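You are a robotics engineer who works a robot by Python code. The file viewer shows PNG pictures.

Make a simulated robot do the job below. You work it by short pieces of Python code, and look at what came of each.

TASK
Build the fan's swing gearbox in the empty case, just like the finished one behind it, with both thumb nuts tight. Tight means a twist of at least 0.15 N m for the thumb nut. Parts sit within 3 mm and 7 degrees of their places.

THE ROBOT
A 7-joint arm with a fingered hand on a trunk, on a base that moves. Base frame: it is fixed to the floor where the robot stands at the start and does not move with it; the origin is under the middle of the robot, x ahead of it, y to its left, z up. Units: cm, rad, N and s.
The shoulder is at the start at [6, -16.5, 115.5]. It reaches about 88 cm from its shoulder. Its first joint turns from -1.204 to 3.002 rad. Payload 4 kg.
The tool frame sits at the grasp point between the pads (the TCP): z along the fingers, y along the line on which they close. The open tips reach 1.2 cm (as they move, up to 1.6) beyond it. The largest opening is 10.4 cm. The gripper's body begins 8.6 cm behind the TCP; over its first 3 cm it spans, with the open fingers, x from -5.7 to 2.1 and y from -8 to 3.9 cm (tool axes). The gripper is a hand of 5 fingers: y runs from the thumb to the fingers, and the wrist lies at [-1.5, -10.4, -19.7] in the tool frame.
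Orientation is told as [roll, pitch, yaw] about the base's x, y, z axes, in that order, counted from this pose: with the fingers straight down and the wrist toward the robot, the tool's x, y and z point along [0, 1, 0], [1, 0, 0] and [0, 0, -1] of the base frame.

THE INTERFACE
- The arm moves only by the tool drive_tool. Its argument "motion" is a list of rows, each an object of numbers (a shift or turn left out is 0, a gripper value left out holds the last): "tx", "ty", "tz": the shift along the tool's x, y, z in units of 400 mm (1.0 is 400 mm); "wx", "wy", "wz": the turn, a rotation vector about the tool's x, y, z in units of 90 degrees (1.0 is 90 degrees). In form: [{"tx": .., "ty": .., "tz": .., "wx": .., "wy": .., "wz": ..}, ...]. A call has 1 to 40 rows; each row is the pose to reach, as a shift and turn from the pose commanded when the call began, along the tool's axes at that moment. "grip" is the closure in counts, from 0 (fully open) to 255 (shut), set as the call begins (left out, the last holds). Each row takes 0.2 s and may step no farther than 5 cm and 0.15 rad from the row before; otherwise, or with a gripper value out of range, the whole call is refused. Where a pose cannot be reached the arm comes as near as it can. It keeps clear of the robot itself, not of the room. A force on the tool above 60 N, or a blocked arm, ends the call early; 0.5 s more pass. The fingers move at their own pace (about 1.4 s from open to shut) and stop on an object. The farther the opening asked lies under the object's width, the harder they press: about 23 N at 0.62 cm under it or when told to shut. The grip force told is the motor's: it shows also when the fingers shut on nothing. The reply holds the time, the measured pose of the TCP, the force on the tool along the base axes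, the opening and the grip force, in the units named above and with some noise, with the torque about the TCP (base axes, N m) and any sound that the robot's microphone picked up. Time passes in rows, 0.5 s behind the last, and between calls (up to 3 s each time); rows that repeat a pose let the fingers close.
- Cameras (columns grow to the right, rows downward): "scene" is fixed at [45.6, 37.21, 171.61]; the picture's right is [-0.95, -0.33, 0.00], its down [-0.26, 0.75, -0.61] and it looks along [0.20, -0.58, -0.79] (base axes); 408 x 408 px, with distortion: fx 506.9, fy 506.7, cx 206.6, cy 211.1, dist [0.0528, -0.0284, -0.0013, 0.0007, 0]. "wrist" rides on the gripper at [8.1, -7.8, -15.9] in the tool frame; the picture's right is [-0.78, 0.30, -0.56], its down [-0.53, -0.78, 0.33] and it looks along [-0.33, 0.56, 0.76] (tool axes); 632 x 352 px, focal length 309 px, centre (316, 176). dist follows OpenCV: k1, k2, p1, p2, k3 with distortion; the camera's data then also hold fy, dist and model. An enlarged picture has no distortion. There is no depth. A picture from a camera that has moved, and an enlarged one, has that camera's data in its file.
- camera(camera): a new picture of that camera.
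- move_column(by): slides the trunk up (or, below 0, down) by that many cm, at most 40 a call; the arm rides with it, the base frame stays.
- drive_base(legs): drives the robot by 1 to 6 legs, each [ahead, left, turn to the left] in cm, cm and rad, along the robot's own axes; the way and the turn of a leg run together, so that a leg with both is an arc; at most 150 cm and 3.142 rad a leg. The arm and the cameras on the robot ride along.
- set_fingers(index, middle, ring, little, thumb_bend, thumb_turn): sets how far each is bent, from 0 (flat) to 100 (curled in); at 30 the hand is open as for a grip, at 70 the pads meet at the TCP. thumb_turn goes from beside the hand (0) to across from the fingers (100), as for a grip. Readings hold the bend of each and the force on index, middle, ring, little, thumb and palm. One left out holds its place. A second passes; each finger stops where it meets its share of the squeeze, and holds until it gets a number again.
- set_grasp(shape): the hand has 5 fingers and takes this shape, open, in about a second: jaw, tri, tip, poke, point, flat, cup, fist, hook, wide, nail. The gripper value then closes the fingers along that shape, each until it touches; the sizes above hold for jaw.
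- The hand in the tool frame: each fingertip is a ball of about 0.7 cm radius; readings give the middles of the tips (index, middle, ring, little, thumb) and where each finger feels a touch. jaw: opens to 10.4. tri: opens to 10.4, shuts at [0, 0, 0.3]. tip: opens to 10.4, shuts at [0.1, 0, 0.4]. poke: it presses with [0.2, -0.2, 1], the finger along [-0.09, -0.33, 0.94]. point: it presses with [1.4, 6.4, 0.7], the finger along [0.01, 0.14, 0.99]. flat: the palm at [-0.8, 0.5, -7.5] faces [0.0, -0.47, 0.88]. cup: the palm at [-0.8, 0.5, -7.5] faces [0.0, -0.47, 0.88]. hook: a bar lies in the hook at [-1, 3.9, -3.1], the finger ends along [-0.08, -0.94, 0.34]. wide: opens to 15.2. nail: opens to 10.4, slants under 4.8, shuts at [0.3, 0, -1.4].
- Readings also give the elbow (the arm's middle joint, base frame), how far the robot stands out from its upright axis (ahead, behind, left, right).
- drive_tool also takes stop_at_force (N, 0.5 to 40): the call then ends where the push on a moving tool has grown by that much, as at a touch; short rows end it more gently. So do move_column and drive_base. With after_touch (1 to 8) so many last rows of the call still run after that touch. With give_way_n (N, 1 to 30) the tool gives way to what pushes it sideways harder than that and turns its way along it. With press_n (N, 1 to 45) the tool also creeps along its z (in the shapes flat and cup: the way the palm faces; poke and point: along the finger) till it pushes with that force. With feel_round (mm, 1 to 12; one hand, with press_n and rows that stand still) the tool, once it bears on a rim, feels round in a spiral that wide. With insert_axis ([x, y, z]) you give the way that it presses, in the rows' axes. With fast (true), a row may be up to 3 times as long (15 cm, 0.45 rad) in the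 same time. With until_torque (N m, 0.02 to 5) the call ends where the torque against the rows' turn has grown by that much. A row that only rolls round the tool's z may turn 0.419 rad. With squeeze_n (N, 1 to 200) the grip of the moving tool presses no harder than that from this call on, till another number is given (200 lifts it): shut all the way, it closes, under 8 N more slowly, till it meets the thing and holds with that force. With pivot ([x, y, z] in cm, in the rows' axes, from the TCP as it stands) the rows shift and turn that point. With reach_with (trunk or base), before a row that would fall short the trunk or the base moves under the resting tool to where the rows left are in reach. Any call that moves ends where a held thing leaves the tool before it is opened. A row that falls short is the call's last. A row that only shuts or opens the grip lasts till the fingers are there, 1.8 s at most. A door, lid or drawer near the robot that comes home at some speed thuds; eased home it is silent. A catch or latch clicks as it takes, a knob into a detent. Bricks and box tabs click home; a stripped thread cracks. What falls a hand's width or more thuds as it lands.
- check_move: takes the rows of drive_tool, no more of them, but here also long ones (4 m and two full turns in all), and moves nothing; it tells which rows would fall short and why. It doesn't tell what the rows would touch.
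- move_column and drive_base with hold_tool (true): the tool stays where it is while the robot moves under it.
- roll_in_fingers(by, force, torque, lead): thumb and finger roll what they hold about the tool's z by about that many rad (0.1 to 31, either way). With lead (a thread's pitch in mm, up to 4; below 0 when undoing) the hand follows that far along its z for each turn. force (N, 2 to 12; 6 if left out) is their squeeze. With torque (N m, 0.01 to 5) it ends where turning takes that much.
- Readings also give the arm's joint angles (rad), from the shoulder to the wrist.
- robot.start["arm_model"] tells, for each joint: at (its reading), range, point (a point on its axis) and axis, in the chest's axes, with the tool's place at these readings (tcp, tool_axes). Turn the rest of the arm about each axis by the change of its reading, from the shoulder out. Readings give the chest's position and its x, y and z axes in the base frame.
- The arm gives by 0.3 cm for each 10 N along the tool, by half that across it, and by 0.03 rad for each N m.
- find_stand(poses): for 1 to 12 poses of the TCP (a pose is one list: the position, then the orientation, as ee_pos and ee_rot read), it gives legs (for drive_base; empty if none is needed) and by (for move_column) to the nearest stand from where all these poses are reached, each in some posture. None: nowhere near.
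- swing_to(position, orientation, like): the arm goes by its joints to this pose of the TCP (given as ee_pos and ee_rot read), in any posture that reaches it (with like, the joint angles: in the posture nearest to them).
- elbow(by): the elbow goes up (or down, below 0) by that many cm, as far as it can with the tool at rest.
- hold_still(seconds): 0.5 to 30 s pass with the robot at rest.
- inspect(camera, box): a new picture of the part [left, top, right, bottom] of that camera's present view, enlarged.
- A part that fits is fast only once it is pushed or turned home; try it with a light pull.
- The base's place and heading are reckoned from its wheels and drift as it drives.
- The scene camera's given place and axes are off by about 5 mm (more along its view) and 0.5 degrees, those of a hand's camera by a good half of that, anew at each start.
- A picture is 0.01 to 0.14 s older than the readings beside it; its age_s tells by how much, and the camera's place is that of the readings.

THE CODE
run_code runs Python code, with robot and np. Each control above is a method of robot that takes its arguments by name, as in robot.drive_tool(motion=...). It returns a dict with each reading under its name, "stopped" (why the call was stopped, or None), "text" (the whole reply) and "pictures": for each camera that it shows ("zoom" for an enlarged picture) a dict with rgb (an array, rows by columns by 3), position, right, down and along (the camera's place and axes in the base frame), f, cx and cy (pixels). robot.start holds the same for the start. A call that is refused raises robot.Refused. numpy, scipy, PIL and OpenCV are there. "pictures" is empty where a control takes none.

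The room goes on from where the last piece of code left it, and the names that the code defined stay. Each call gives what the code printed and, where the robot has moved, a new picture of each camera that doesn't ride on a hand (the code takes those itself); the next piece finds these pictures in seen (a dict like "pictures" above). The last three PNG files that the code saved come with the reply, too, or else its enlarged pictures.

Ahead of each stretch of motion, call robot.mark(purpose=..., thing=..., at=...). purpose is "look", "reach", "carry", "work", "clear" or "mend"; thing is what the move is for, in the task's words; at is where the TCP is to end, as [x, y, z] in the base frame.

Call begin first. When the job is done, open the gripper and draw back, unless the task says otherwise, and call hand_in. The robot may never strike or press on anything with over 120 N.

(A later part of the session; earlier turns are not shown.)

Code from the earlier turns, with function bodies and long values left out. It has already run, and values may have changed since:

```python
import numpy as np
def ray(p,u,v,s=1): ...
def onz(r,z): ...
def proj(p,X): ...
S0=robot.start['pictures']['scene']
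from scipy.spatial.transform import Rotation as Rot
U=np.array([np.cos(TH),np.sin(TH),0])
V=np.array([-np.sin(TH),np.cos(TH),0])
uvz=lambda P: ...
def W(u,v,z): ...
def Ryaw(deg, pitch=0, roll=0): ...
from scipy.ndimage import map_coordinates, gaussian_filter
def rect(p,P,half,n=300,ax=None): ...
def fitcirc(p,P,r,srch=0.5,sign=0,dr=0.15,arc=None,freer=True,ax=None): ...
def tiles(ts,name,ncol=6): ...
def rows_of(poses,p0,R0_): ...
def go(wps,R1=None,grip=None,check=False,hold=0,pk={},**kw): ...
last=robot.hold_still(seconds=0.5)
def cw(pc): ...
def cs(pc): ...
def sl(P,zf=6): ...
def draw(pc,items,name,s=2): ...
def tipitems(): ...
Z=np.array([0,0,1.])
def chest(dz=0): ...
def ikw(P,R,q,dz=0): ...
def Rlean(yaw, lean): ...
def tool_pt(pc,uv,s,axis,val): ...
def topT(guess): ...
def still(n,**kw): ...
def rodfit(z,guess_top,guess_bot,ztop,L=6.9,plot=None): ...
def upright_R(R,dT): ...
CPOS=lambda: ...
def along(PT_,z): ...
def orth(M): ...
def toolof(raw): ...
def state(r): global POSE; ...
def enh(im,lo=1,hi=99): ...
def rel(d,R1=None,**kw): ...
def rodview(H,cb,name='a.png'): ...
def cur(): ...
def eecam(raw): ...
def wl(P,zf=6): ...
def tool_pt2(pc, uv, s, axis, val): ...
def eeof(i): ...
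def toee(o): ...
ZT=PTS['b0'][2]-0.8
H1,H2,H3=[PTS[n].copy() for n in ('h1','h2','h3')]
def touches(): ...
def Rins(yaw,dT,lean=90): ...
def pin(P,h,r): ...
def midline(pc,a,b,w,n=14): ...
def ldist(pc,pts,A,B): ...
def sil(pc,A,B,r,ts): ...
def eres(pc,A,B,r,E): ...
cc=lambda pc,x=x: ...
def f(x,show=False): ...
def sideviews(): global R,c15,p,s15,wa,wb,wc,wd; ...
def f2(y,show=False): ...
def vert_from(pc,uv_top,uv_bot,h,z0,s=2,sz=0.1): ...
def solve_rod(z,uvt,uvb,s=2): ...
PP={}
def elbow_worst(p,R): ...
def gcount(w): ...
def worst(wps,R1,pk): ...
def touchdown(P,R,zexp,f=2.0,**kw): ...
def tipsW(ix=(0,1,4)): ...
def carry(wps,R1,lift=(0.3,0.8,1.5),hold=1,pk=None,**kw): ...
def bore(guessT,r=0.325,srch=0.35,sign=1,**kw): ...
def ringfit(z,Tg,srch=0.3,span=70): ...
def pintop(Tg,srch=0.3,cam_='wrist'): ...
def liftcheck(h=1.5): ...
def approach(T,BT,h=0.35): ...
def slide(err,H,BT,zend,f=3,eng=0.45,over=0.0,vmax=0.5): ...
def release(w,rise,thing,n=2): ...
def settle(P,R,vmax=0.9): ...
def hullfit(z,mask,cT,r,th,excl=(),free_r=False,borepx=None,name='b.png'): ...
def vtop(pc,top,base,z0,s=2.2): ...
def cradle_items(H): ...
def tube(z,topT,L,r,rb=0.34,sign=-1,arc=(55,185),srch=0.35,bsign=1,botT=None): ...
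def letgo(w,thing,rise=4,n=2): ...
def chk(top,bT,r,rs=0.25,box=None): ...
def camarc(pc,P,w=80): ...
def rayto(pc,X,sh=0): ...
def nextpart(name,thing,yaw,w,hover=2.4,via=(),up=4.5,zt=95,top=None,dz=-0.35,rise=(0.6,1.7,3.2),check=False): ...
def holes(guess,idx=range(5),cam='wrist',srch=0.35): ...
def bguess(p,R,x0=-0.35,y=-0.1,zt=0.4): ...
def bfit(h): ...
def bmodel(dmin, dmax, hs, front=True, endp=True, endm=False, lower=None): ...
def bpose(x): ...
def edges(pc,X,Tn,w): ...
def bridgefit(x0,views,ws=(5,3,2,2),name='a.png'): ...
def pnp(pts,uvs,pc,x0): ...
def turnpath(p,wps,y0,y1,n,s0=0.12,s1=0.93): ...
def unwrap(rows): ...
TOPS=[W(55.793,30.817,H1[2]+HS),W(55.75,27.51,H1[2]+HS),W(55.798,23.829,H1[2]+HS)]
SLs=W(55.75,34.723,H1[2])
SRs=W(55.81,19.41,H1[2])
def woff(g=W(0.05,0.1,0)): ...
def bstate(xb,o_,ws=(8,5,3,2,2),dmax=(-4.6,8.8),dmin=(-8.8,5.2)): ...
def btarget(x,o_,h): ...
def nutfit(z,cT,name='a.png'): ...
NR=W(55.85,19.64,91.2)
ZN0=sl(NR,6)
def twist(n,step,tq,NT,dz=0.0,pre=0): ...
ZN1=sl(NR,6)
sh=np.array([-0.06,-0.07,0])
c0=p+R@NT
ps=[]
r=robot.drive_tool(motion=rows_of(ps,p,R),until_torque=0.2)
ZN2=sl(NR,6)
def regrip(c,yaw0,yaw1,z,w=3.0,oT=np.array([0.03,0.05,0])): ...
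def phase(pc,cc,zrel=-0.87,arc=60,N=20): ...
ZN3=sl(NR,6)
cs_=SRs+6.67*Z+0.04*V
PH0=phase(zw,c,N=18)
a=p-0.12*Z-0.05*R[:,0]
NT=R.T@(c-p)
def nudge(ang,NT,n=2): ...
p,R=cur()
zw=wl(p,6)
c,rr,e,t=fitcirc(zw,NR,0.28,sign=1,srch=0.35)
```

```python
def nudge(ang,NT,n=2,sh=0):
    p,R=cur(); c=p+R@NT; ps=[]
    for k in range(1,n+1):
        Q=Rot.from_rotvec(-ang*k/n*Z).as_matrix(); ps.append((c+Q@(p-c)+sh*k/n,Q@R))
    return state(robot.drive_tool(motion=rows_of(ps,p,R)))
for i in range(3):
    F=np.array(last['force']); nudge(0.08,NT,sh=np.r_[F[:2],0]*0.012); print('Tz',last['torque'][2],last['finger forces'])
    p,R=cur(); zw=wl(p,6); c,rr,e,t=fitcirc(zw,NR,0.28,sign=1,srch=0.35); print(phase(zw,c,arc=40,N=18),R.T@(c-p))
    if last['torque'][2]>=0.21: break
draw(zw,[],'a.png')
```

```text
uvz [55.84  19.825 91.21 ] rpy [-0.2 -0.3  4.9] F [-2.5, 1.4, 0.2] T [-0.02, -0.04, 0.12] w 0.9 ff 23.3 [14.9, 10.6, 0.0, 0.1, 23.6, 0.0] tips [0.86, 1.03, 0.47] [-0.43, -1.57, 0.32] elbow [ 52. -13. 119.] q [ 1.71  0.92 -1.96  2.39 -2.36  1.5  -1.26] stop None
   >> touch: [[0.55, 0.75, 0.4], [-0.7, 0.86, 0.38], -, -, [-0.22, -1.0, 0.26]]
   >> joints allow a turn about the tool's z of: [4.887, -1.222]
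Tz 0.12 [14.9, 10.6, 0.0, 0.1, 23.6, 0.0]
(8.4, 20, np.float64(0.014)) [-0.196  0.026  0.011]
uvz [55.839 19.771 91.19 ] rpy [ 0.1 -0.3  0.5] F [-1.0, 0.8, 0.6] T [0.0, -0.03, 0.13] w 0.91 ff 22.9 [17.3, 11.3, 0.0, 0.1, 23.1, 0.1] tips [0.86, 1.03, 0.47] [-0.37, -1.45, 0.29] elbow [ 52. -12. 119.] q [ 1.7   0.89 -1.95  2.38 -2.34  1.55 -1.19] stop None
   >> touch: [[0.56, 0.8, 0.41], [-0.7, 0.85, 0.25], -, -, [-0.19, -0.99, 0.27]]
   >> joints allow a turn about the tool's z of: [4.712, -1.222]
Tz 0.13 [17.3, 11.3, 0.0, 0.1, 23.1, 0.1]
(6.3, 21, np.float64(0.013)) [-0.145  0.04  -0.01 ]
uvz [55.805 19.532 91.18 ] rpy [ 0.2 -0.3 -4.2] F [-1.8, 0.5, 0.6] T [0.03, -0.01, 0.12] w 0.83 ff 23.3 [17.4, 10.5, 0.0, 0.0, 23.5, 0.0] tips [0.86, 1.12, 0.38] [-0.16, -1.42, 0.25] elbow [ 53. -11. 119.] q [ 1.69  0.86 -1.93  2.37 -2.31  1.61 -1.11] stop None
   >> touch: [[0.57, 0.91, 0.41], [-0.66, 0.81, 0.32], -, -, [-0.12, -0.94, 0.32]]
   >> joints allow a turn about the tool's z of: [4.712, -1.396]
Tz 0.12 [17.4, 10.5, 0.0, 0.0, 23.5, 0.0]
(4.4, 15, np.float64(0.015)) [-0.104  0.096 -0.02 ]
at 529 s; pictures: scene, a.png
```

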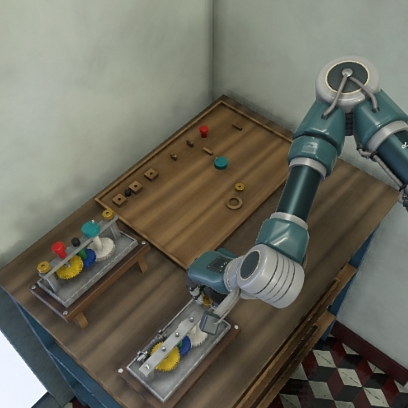

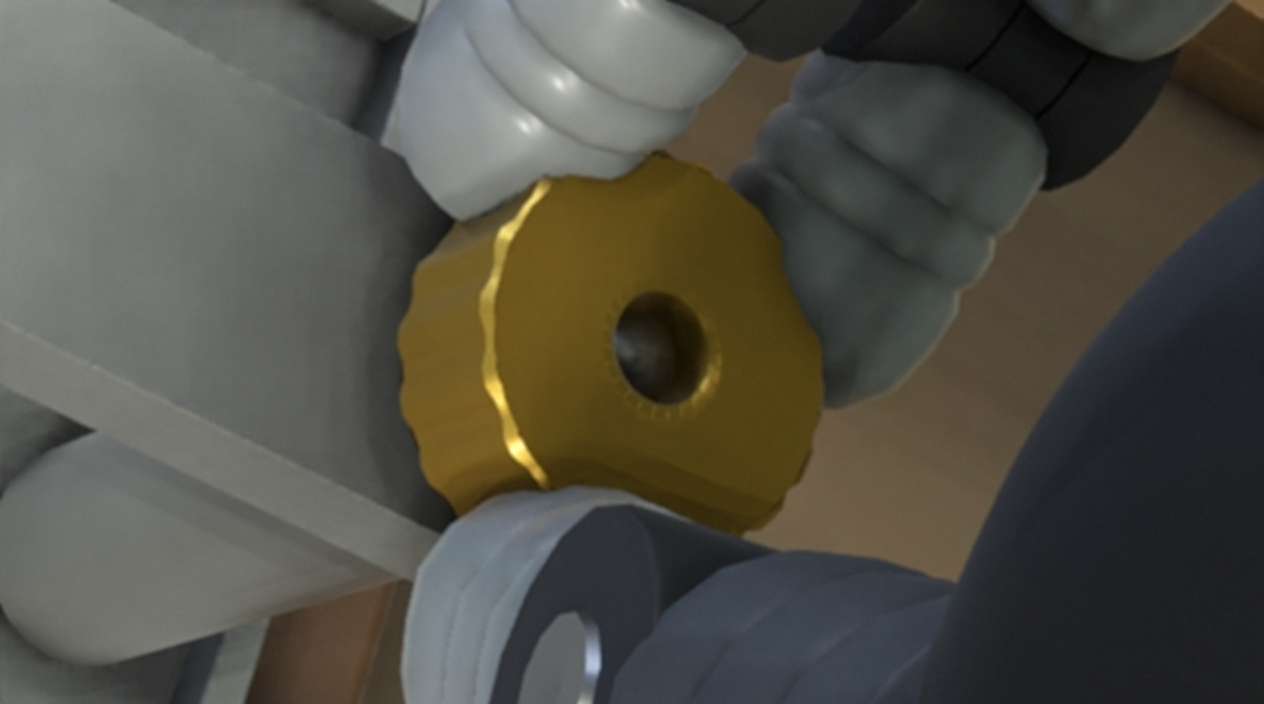

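```python
p,R=cur(); NT=R.T@(c-p); c0=p+R@NT; ps=[]
for k in np.r_[0.06,0.15,np.arange(0.25,1.06,0.1)]:
    Q=Rot.from_rotvec(-k*Z).as_matrix(); ps.append((c0+Q@(p-c0),Q@R))
r=robot.drive_tool(motion=rows_of(ps,p,R),until_torque=0.11); state(r); print(last['finger forces'],last['fingertips'])
p,R=cur(); zw=wl(p,6); c,rr,e,t=fitcirc(zw,NR,0.28,sign=1,srch=0.5); print(phase(zw,c,arc=40,N=18),R.T@(c-p)); draw(wl(p,4),[],'a.png')
```

```text
uvz [56.292 19.057 91.07 ] rpy [  0.2  -0.7 -64.7] F [5.9, -10.6, 0.1] T [-0.03, -0.02, 0.03] w 0.77 ff 23.0 [0.0, 7.4, 0.0, 0.0, 0.0, 0.0] tips [0.72, 0.64, 0.37] [1.33, 0.42, -0.27] elbow [ 55.  -0. 124.] q [ 1.84  0.52 -2.07  2.03 -1.64  1.8  -0.18] stop None
   >> touch: [-, [-0.71, 0.32, 0.26], -, -, -]
   >> joints allow a turn about the tool's z of: [3.665, -2.269]
[0.0, 7.4, 0.0, 0.0, 0.0, 0.0] [[0.72, 0.64, 0.37], [-0.92, 0.75, 0.23], [-2.54, -0.46, -6.52], [-3.7, -0.58, -6.96], [1.33, 0.42, -0.27]]
(18.2, 12, np.float64(0.036)) [-0.205 -1.268 -0.147]
at 531 s; pictures: scene, a.png
```

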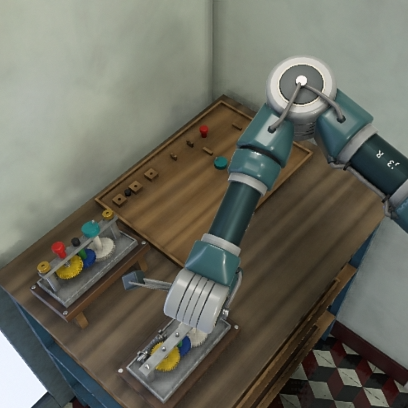

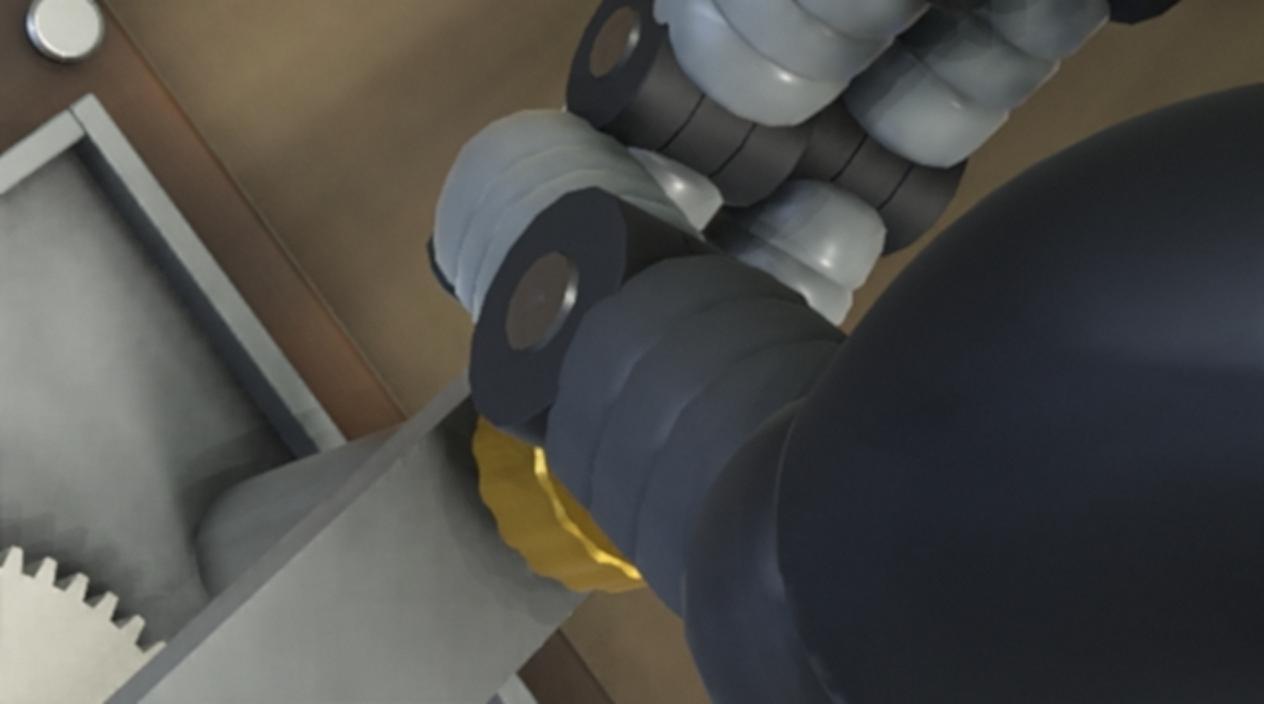

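```python
p,R=cur(); robot.mark(purpose='mend',thing='thumb nut',at=list(NR-0.1*Z))
sh=0.35*R[:,1]
state(robot.drive_tool(motion=rows_of([(p+0.7*sh+0.15*Z,R),(p+sh+0.7*Z,R),(p+sh+1.4*Z,R)],p,R),squeeze_n=4))
p,R=cur(); R1=Ryaw(16,-2); oT=np.array([0.08,0.03,0]); Pn=W(55.82,19.6,91.2+1.5)-R1@oT; rv=Rot.from_matrix(R1@R.T).as_rotvec(); n=12
ps=[(p+(Pn-p)*min(1,k/8),Rot.from_rotvec(rv*k/n).as_matrix()@R) for k in range(1,n+1)]; ps+=[ps[-1]]
state(robot.drive_tool(motion=rows_of(ps,p,R),grip=gcount(3.3)))
p,R=cur(); zw=wl(NR,6); c,rr,e,t=fitcirc(zw,NR,0.28,sign=1,srch=0.5); print(phase(zw,c,arc=50,N=18),R.T@(c-p),phase(sl(NR,6),cs_,arc=45,N=18)); draw(wl(NR,3),[('c',c,1.03)],'a.png')
z2=sl(H2+3*Z,3.6); draw(z2,[('p',T_) for T_ in TOPS],'b.png')
```

```text
uvz [56.094 19.398 92.58 ] rpy [ -0.1  -0.6 -64.5] F [0.3, -0.5, -0.2] T [0.02, -0.02, 0.01] w 0.19 ff 4.8 [0.0, 0.1, 0.1, 0.0, 0.0, 0.0] tips [0.93, 0.52, 0.37] [0.03, -0.47, 0.08] elbow [ 55.  -1. 125.] q [ 1.86  0.53 -2.05  2.04 -1.61  1.81 -0.2 ] stop stopped in row 3: the held thing left the tool; the commanded pose is now the measured one
   >> joints allow a turn about the tool's z of: [3.665, -2.269]
   >> stopped in row 3: the held thing left the tool; the commanded pose is now the measured one
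uvz [55.836 19.426 92.59 ] rpy [ 0.1 -2.1 15.9] F [0.1, 0.4, 0.4] T [-0.01, 0.01, 0.01] w 3.07 ff 0.0 [0.0, 0.0, 0.0, 0.0, 0.1, 0.0] tips [1.01, 2.3, 0.4] [-0.05, -2.3, 0.27] elbow [ 51. -14. 124.] q [ 1.94  0.95 -2.18  2.44 -2.39  1.27 -1.36] stop None
   >> joints allow a turn about the tool's z of: [5.061, -1.047]
(8.7, 19, np.float64(0.014)) [ 0.033 -0.014  1.39 ] (10.2, 18, np.float64(0.01))
at 536 s; pictures: scene, a.png, b.png
```

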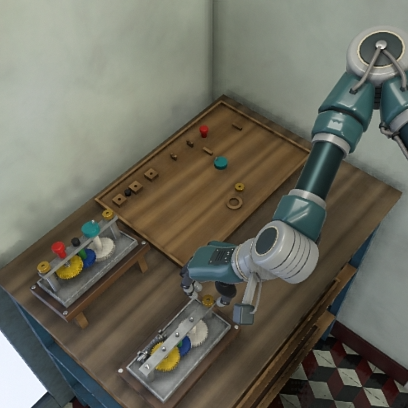

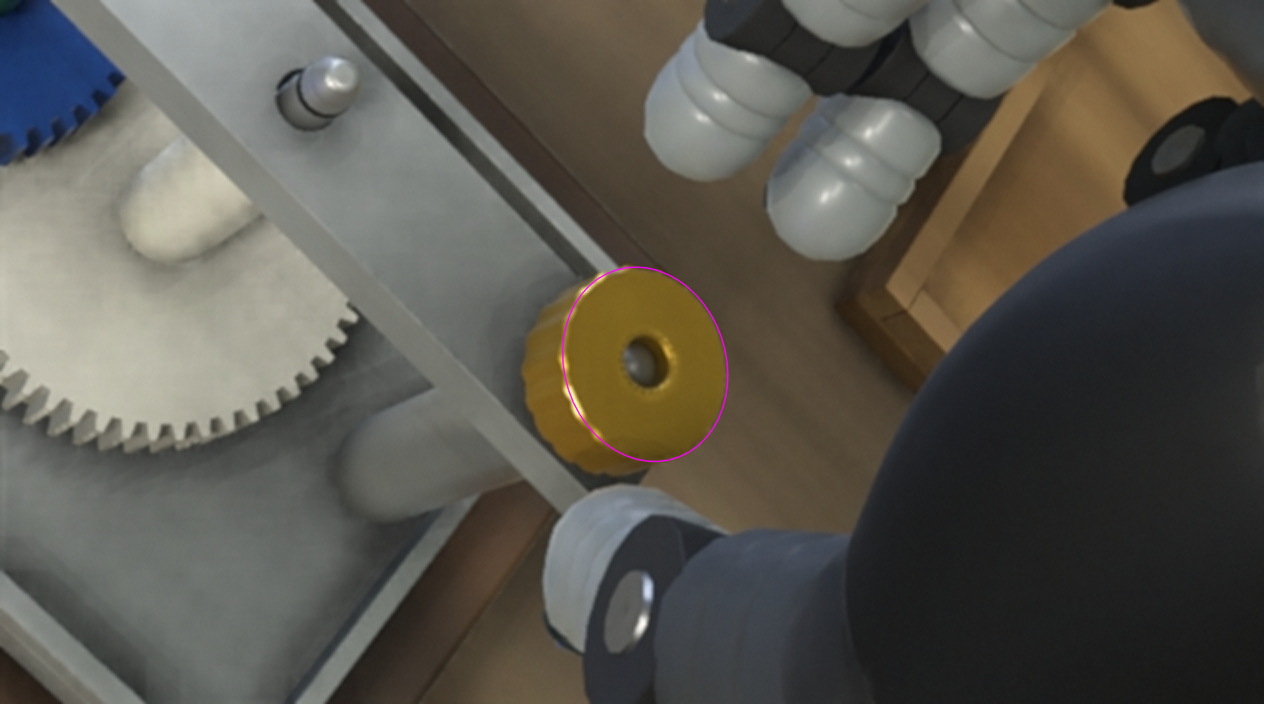

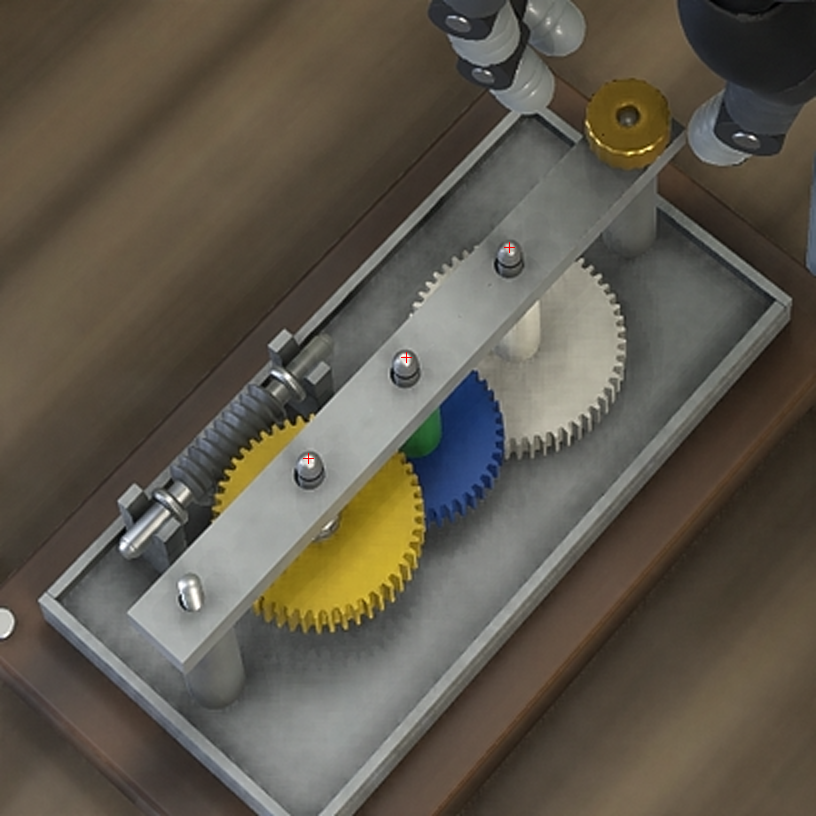

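```python
p,R=cur(); P=c-R@oT-0.1*Z; settle(P,R)
p,R=cur(); zw=wl(NR,6); c,rr,e,t=fitcirc(zw,NR,0.28,sign=1,srch=0.35); NT=R.T@(c-p); print(NT,last['finger forces'])
a=p+np.r_[(R@((NT-oT)*[1,1,0]))[:2],0]
state(robot.drive_tool(motion=rows_of([(a,R)]*8,p,R),grip=255,squeeze_n=200)); print(last['finger forces'],last['fingertips'])
p,R=cur(); zw=wl(NR,6); c,rr,e,t=fitcirc(zw,NR,0.28,sign=1,srch=0.35); NT=R.T@(c-p); print(NT); draw(wl(NR,4),[('c',c,1.03)],'a.png'); print(phase(sl(NR,6),cs_,arc=45,N=18))
```

```text
uvz [55.819 19.387 91.02 ] rpy [ 0.2 -2.1 15.8] F [0.1, 0.3, -0.6] T [-0.01, 0.03, -0.01] w 3.07 ff 0.0 [0.0, 0.0, 0.1, 0.0, 0.0, 0.0] tips [1.01, 2.3, 0.4] [-0.05, -2.3, 0.27] elbow [ 51. -14. 123.] q [ 1.9   0.95 -2.2   2.43 -2.44  1.27 -1.34] stop None
   >> joints allow a turn about the tool's z of: [5.061, -0.873]
[ 0.169  0.035 -0.178] [0.0, 0.0, 0.1, 0.0, 0.0, 0.0]
uvz [55.762 19.45  91.17 ] rpy [ 0.2 -2.1 15.8] F [-0.8, 0.9, -0.6] T [0.01, 0.05, 0.0] w 1.09 ff 23.0 [12.9, 12.3, 0.0, 0.0, 22.4, 0.0] tips [0.9, 1.16, 0.3] [0.16, -1.45, 0.28] elbow [ 51. -14. 123.] q [ 1.9   0.94 -2.2   2.42 -2.44  1.27 -1.34] stop None
   >> mean force: [-0.94, 1.73, -0.1]
   >> touch: [[0.65, 0.86, 0.4], [-0.56, 0.82, 0.27], -, -, [0.0, -0.91, 0.32]]
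   >> joints allow a turn about the tool's z of: [5.061, -0.873]
[12.9, 12.3, 0.0, 0.0, 22.4, 0.0] [[0.9, 1.16, 0.3], [-0.83, 1.2, 0.35], [-2.47, -0.48, -6.54], [-3.66, -0.62, -7.05], [0.16, -1.45, 0.28]]
[-0.063  0.128 -0.026]
(8.1, 20, np.float64(0.011))
at 540 s; pictures: scene, a.png
```

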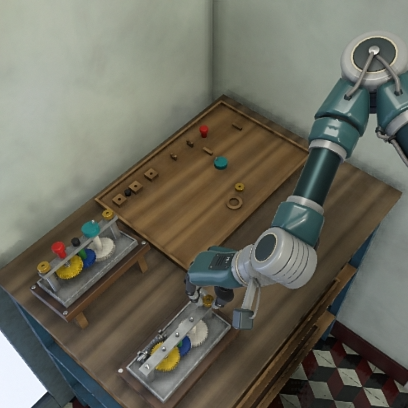

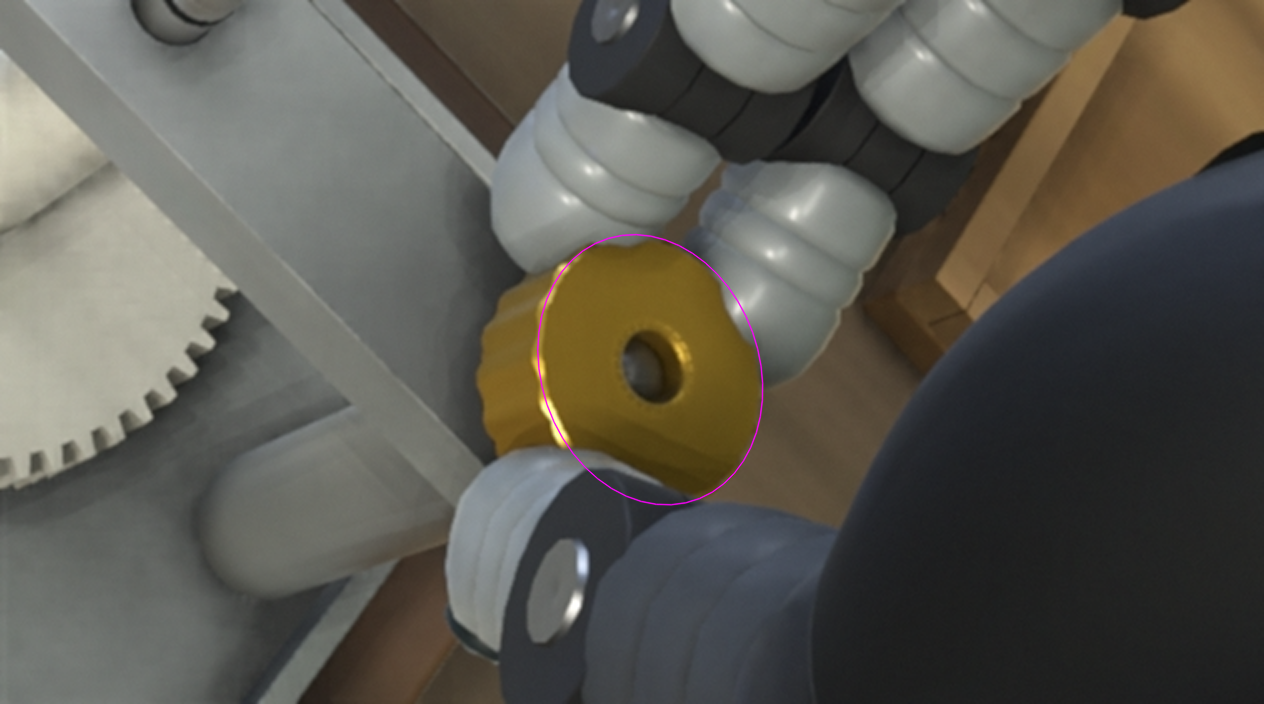

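```python
p,R=cur(); robot.mark(purpose='work',thing='thumb nut',at=list(p)); NT=np.array([0.02,0.06,-0.1]); c0=p+R@NT; ps=[]
for k in np.r_[0.05,0.12,np.arange(0.2,0.53,0.08)]:
    Q=Rot.from_rotvec(-k*Z).as_matrix(); ps.append((c0+Q@(p-c0)-0.15*k*Z,Q@R))
r=robot.drive_tool(motion=rows_of(ps,p,R),until_torque=0.19); state(r); print(last['finger forces'],last['fingertips'])
p,R=cur(); zw=wl(NR,6); c,rr,e,t=fitcirc(zw,NR,0.28,sign=1,srch=0.5); print(phase(zw,c,arc=40,N=18),R.T@(c-p)); draw(wl(p,4),[],'a.png')
```

```text
uvz [55.634 19.583 91.12 ] rpy [  0.3  -2.3 -13.6] F [-0.8, 4.6, -0.2] T [0.04, 0.0, 0.16] w 1.05 ff 23.1 [17.7, 9.8, 0.1, 0.0, 22.9, 0.1] tips [0.99, 1.11, 0.35] [-0.47, -1.36, 0.16] elbow [ 54.  -8. 122.] q [ 1.8   0.74 -2.07  2.35 -2.23  1.65 -0.85] stop None
   >> touch: [[0.64, 0.81, 0.4], [-0.72, 0.87, 0.35], -, -, [-0.4, -0.9, 0.23]]
   >> joints allow a turn about the tool's z of: [4.538, -1.571]
[17.7, 9.8, 0.1, 0.0, 22.9, 0.1] [[0.99, 1.11, 0.35], [-1.06, 1.15, 0.26], [-2.55, -0.49, -6.52], [-3.66, -0.62, -7.05], [-0.47, -1.36, 0.16]]
(10.0, 17, np.float64(0.021)) [-0.203  0.178 -0.074]
at 542 s; pictures: scene, a.png
```

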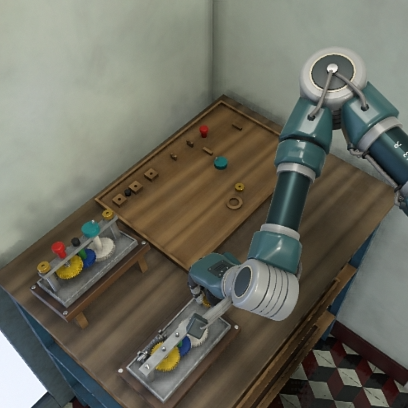

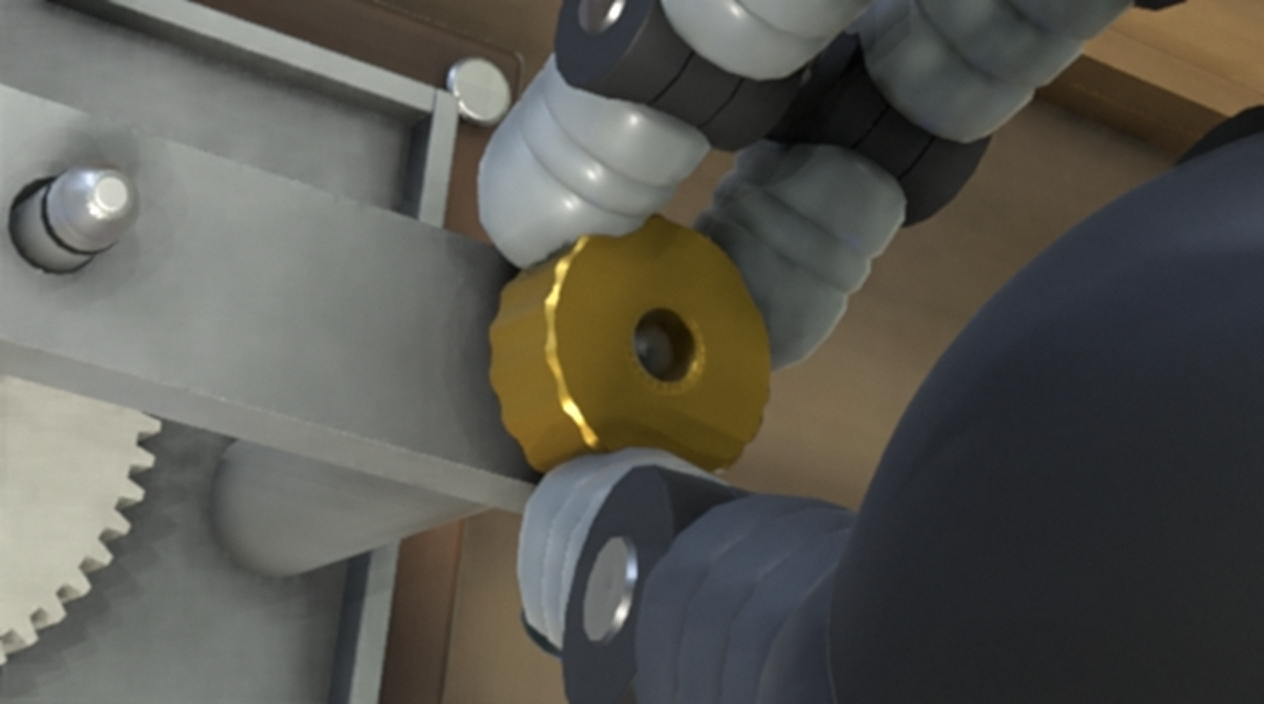

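```python
rs=[robot.camera(camera='wrist') for i in range(4)]
print(rs[0].keys()); print([r.get('torque') for r in rs],[r.get('t') for r in rs]); print(rs[0]['text'])
```

```text
dict_keys(['stopped', 'text', 'taken', 'pictures'])
[None, None, None, None] [None, None, None, None]
taken
at 542 s; pictures: none, as the robot has not moved
```

```python
p,R=cur(); NT=R.T@(c-p); nudge(0.06,NT,n=1,sh=-0.06*Z); print(last['finger forces'],last['fingertips'])
p,R=cur(); zw=wl(NR,6); c,rr,e,t=fitcirc(zw,NR,0.28,sign=1,srch=0.5); print(phase(zw,c,arc=40,N=18),R.T@(c-p))
```

```text
uvz [55.632 19.56  91.1  ] rpy [  0.3  -2.2 -16.9] F [-3.5, 4.1, 0.6] T [0.01, 0.01, 0.19] w 1.06 ff 22.8 [17.3, 9.7, 0.1, 0.0, 24.5, 0.0] tips [0.98, 1.03, 0.31] [-0.47, -1.36, 0.16] elbow [ 54.  -7. 122.] q [ 1.79  0.72 -2.06  2.33 -2.2   1.68 -0.8 ] stop None
   >> touch: [[0.71, 0.81, 0.4], [-0.71, 0.92, 0.26], -, -, [-0.33, -0.85, 0.27]]
   >> joints allow a turn about the tool's z of: [4.538, -1.571]
[17.3, 9.7, 0.1, 0.0, 24.5, 0.0] [[0.98, 1.03, 0.31], [-1.06, 1.15, 0.26], [-2.55, -0.49, -6.52], [-3.66, -0.62, -7.05], [-0.47, -1.36, 0.16]]
(8.3, 18, np.float64(0.02)) [-0.174  0.174 -0.094]
at 543 s; pictures: scene, 778_zoom.png
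```

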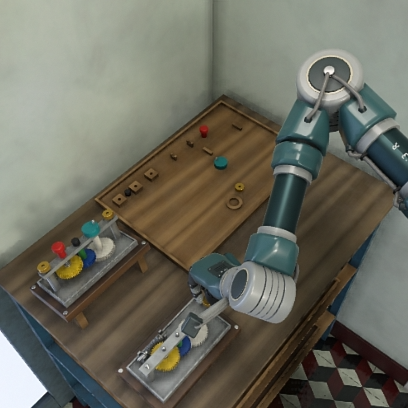

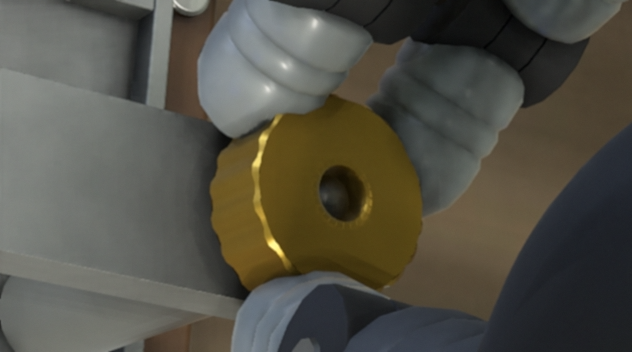

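```python
letgo(3.0,'thumb nut',n=3)
kw=dict(hover=4.6,zt=94.5,up=3.4,rise=(0.5,1.4,2.6),dz=0.05)
nextpart('nutB','thumb nut',-34,None,**kw)
state(robot.set_grasp(shape='tip'))
T=PP['nutB']; z=wl(T,6); c2,r2,e2,t2=fitcirc(z,T,0.28,sign=1); print(uvz(c2),r2,e2); draw(wl(T,2.2),[('c',c2,1.03)]+tipitems(),'a.png')
ZN4=sl(NR,6); print(phase(ZN4,cs_,arc=45,N=18)); draw(ZN4,[],'b.png')
```

```text
uvz [55.753 19.662 90.9  ] rpy [  0.5  -2.1 -16.9] F [-0.1, -0.3, 1.2] T [-0.01, 0.01, 0.01] w 2.94 ff 0.0 [0.0, 0.1, 0.0, 0.0, 0.1, 0.1] tips [0.92, 2.15, 0.43] [-0.04, -2.23, 0.31] elbow [ 54.  -7. 122.] q [ 1.79  0.72 -2.05  2.33 -2.2   1.68 -0.8 ] stop None
   >> mean force: [-0.81, -0.08, 0.35]
   >> joints allow a turn about the tool's z of: [4.538, -1.571]
uvz [71.239 -9.663 88.71 ] rpy [ -0.1  -0.1 -34.2] F [0.2, 0.5, -0.1] T [0.02, 0.02, -0.02] w 2.91 ff 0.1 [0.1, 0.1, 0.0, 0.0, 0.0, 0.0] tips [0.92, 2.15, 0.43] [-0.04, -2.23, 0.31] elbow [ 39. -26. 117.] q [ 1.81  1.47 -2.09  1.92 -2.33  1.28 -1.51] stop None
   >> joints allow a turn about the tool's z of: [5.061, -0.873]
uvz [71.274 -9.671 88.85 ] rpy [ -0.1  -0.1 -34.1] F [-0.4, 0.3, -0.7] T [-0.01, 0.03, -0.01] w 9.73 ff 0.0 [0.0, 0.0, 0.0, 0.0, 0.0, 0.0] tips [0.11, 5.61, 0.33] [-0.01, -5.93, 0.22] elbow [ 39. -26. 117.] q [ 1.81  1.47 -2.09  1.92 -2.33  1.28 -1.51] stop None
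[71.333 -9.488 84.046] 0.2857098379488515 0.002274671920725696
(8.7, 18, np.float64(0.01))
at 552 s; pictures: scene, a.png, b.png
```

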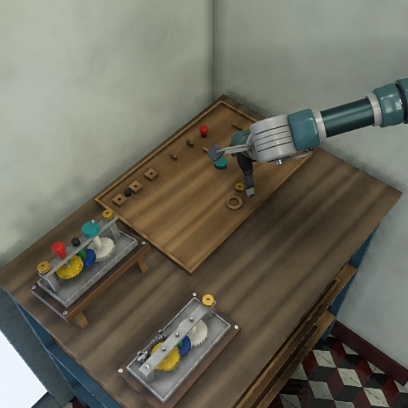

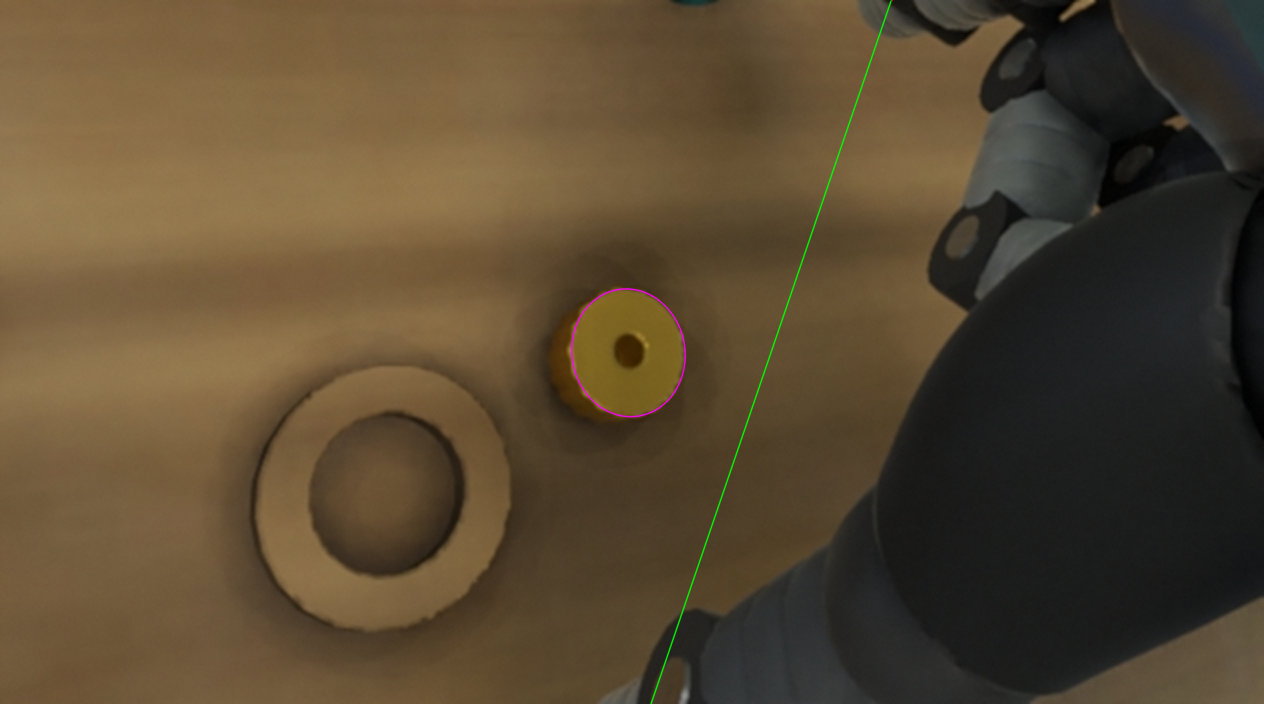

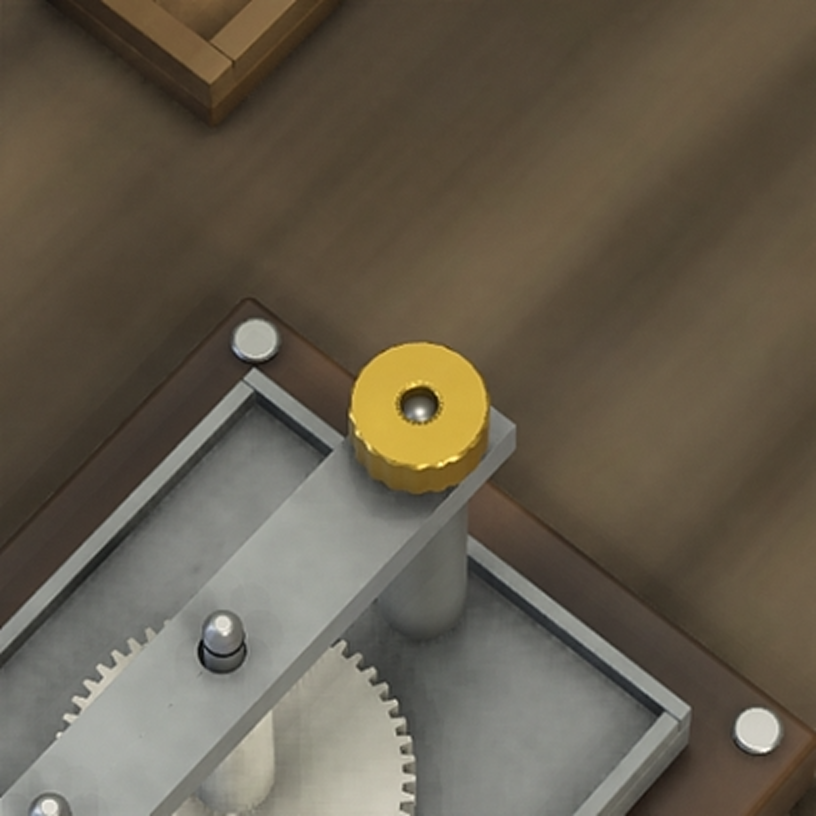

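```python
zz=wl(T,2.2); print('ring',uvz(onz(ray(zz,382,497,2),ZT+0.3)))
R=Ryaw(-27); oT=np.array([0.05,-0.08,0]); P=np.r_[(c2-R@oT)[:2],ZT+2.9]; print(elbow_worst(P-1.6*Z,R))
go([P],R,grip=gcount(3.3),hold=2,pk=dict(vmax=0.9,acc=0.4,vend=0.3))
p,R=cur(); z=wl(T,6); c2,r2,e2,t2=fitcirc(z,T,0.28,sign=1); print(R.T@(c2-p))
touchdown(c2-R@oT,R,ZT+1.6)
p,R=cur(); z=wl(T,5); c2,r2,e2,t2=fitcirc(z,T,0.28,sign=1); print(R.T@(c2-p),last['fingertips']); draw(z,tipitems(),'a.png')
```

```text
ring [69.792 -5.602 83.048]
-26.733524539108313
uvz [71.19  -9.704 85.62 ] rpy [ -0.4   0.  -27.6] F [-0.9, 0.6, -0.7] T [0.02, 0.03, 0.0] w 2.96 ff 0.0 [0.0, 0.0, 0.0, 0.0, 0.1, 0.0] tips [0.21, 1.5, 0.13] [0.09, -1.6, 0.14] elbow [ 39. -26. 117.] q [ 1.74  1.47 -2.11  1.9  -2.38  1.13 -1.56] stop None
   >> mean force: [-0.08, 0.27, -0.05]
   >> joints allow a turn about the tool's z of: [5.236, -0.873]
[ 0.286 -0.086  1.572]
uvz [71.402 -9.588 84.16 ] rpy [ -0.4   0.  -27.6] F [0.9, -0.5, -0.3] T [0.0, -0.01, 0.03] w 3.4 ff 0.1 [0.0, 0.0, 0.1, 0.0, 0.0, 0.0] tips [-0.05, 2.37, 0.45] [-0.02, -2.41, 0.34] elbow [ 40. -26. 117.] q [ 1.7   1.45 -2.13  1.87 -2.4   1.1  -1.52] stop None
   >> joints allow a turn about the tool's z of: [5.236, -0.873]
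[-0.033 -0.131  0.114] [[-0.05, 2.37, 0.45], [-0.83, -0.37, -4.72], [-2.47, -0.71, -5.64], [-3.66, -0.83, -6.23], [-0.02, -2.41, 0.34]]
at 558 s; pictures: scene, a.png
```

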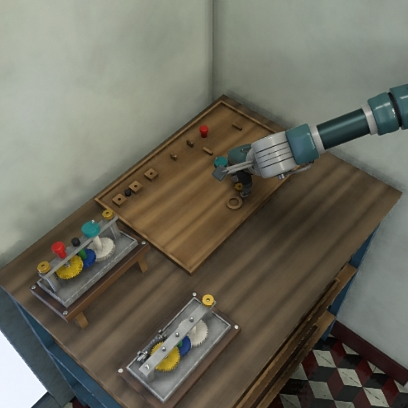

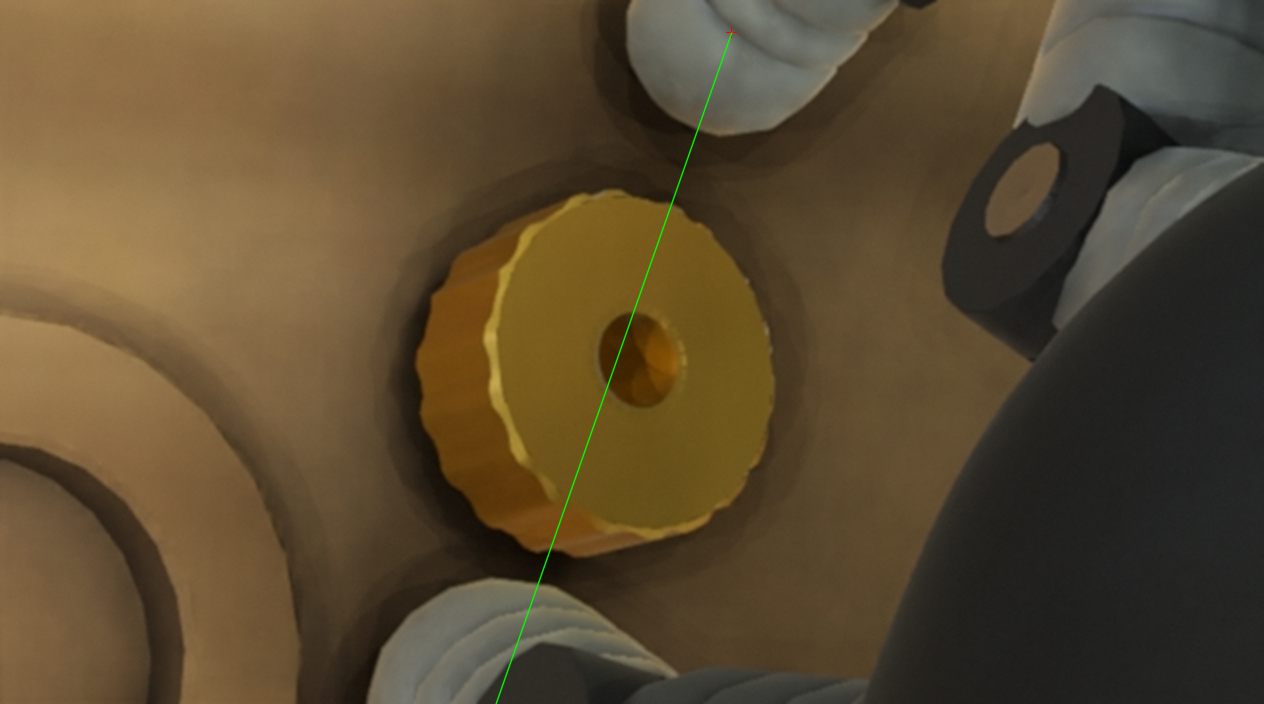

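```python
p,R=cur(); a=p-0.08*Z-0.05*R[:,1]-0.03*R[:,0]
state(robot.drive_tool(motion=rows_of([(a,R)]*6,p,R),grip=255,squeeze_n=5))
robot.mark(purpose='carry',thing='thumb nut',at=list(SLs+6.95*Z))
ok=liftcheck(1.5); print(ok)
p,R=cur(); z=wl(p,6); cT,mask,bp=nutfit(z,np.array([0.03,-0.08,0.0])); print(cT); draw(z,[('c',p+R@cT,1.03),('c',p+R@cT-0.9*Z,1.03,(0,255,255))]+tipitems(),'a.png')
```

```text
uvz [71.381 -9.425 84.06 ] rpy [ -0.4   0.  -27.6] F [-0.1, 0.4, -0.3] T [-0.01, -0.01, 0.04] w 1.65 ff 4.5 [4.7, 0.0, 0.1, 0.1, 4.9, 0.0] tips [-0.03, 1.42, 0.37] [0.08, -1.69, 0.32] elbow [ 40. -26. 117.] q [ 1.7   1.45 -2.13  1.88 -2.41  1.1  -1.52] stop None
   >> mean force: [0.05, -0.15, 0.1]
   >> touch: [[-0.05, 0.93, 0.4], -, -, -, [0.11, -1.09, 0.31]]
   >> joints allow a turn about the tool's z of: [5.236, -0.873]
uvz [71.483 -9.739 85.61 ] rpy [ -0.4   0.  -27.6] F [0.2, 0.4, -0.5] T [0.02, -0.03, 0.01] w 1.65 ff 4.6 [4.8, 0.0, 0.0, 0.1, 4.7, 0.1] tips [-0.03, 1.42, 0.37] [0.08, -1.69, 0.32] elbow [ 40. -26. 117.] q [ 1.73  1.47 -2.1   1.89 -2.38  1.13 -1.56] stop None
   >> touch: [[-0.07, 0.87, 0.51], -, -, -, [0.11, -1.08, 0.27]]
   >> joints allow a turn about the tool's z of: [5.236, -0.873]
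True
[-0.003 -0.07  -0.   ]
at 561 s; pictures: scene, a.png
```

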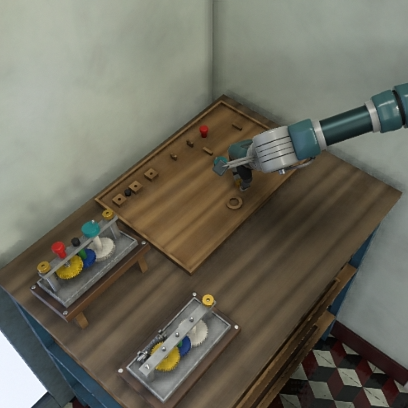

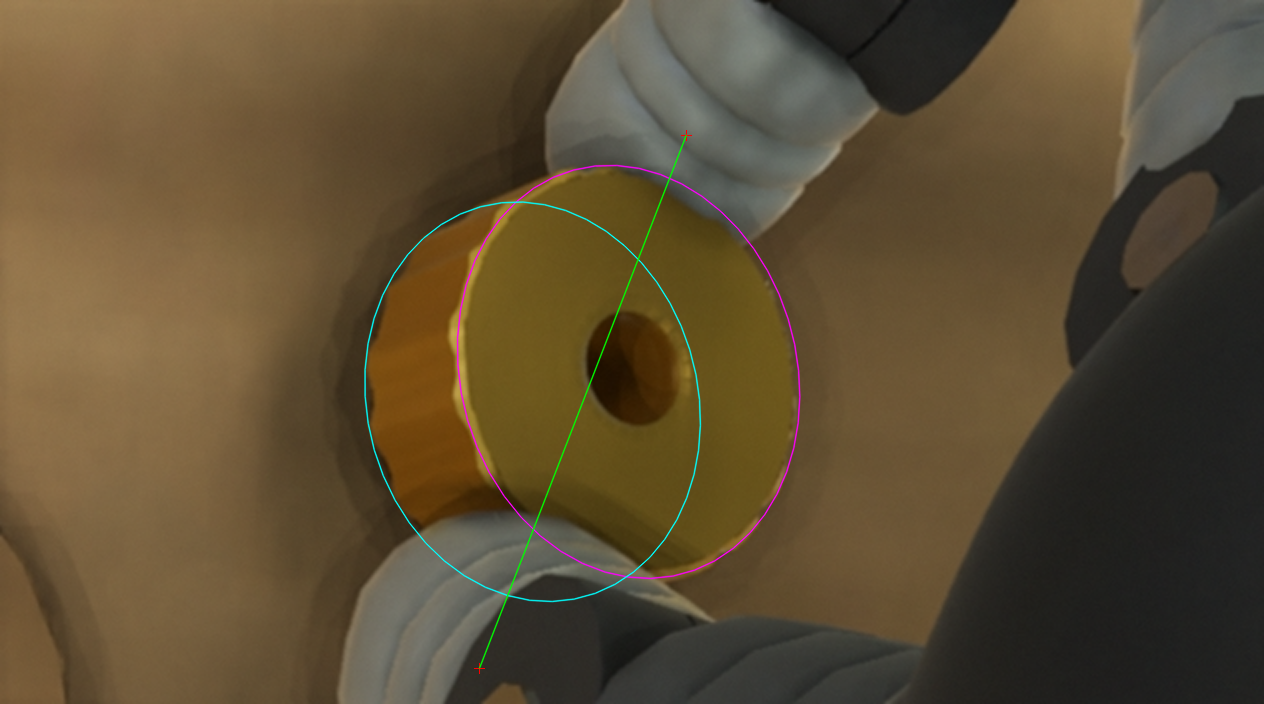

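```python
bT=cT+[0,0,1.3]; R1=Ryaw(28); TS=SLs+6.7*Z+W(0.03,0.1,0)
Pend=TS+1.1*Z-R1@bT
wps=[W(70,-7,94),W(60.5,20,95.5),np.r_[Pend[:2],Pend[2]+1.8],Pend]
pk=dict(rc=4,vmax=3.8,acc=0.9,vend=0.4,rspan=(0.2,0.92)); print(worst(wps,R1,pk)); carry(wps,R1,lift=(),pk=pk)
def nutcheck(S):
    global cT
    p,R=cur(); z=wl(p,6); cT,mask,bp=nutfit(z,cT); B=p+R@(cT+[0,0,1.3])
    zw=wl(S+6.3*Z,5); g=S+5.4*Z+W(0.03,0.1,0); hl,r,e,t1=fitcirc(zw,g,0.285,sign=1,srch=0.45,arc=camarc(zw,g,85),freer=False); print('wrist err',uvz(hl-B))
    draw(zw,[('c',p+R@cT,1.03),('c',p+R@cT-0.9*Z,1.03,(0,255,255)),('c',hl,0.285,(0,255,0))],'a.png')
    u,v=proj(S0,S+7*Z); zz=cs(robot.inspect(camera='scene',box=[int(u-19),int(v-19),int(u+19),int(v+19)])['pictures']['zoom']); h=(p+R@cT)[2]
    cn,r,e,t=fitcirc(zz,np.r_[S[:2],h],0.28,sign=1,srch=0.5); print('scene err',uvz(S-cn)); draw(zz,[('c',cn,1.03),('c',S+5.4*Z,0.285)],'b.png'); return hl-B,S-cn
ew,es=nutcheck(SLs)
```

```text
(18, np.float64(-27.0))
uvz [55.229 34.964 93.44 ] rpy [ 0.2 -0.1 28.3] F [0.5, -0.2, -1.0] T [-0.04, 0.0, -0.06] w 1.65 ff 5.2 [4.5, 0.1, 0.0, 0.0, 4.4, 0.0] tips [-0.03, 1.42, 0.37] [0.08, -1.69, 0.32] elbow [ 55.  -1. 122.] q [ 1.76  0.55 -1.88  2.13 -2.22  1.28 -1.52] stop None
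   >> touch: [[0.0, 0.93, 0.34], -, -, -, [0.07, -1.13, 0.27]]
   >> joints allow a turn about the tool's z of: [5.061, -0.873]
wrist err [ 0.401 -0.445 -2.213]
scene err [ 0.491 -0.14  -8.913]
at 565 s; pictures: scene, a.png, b.png
```

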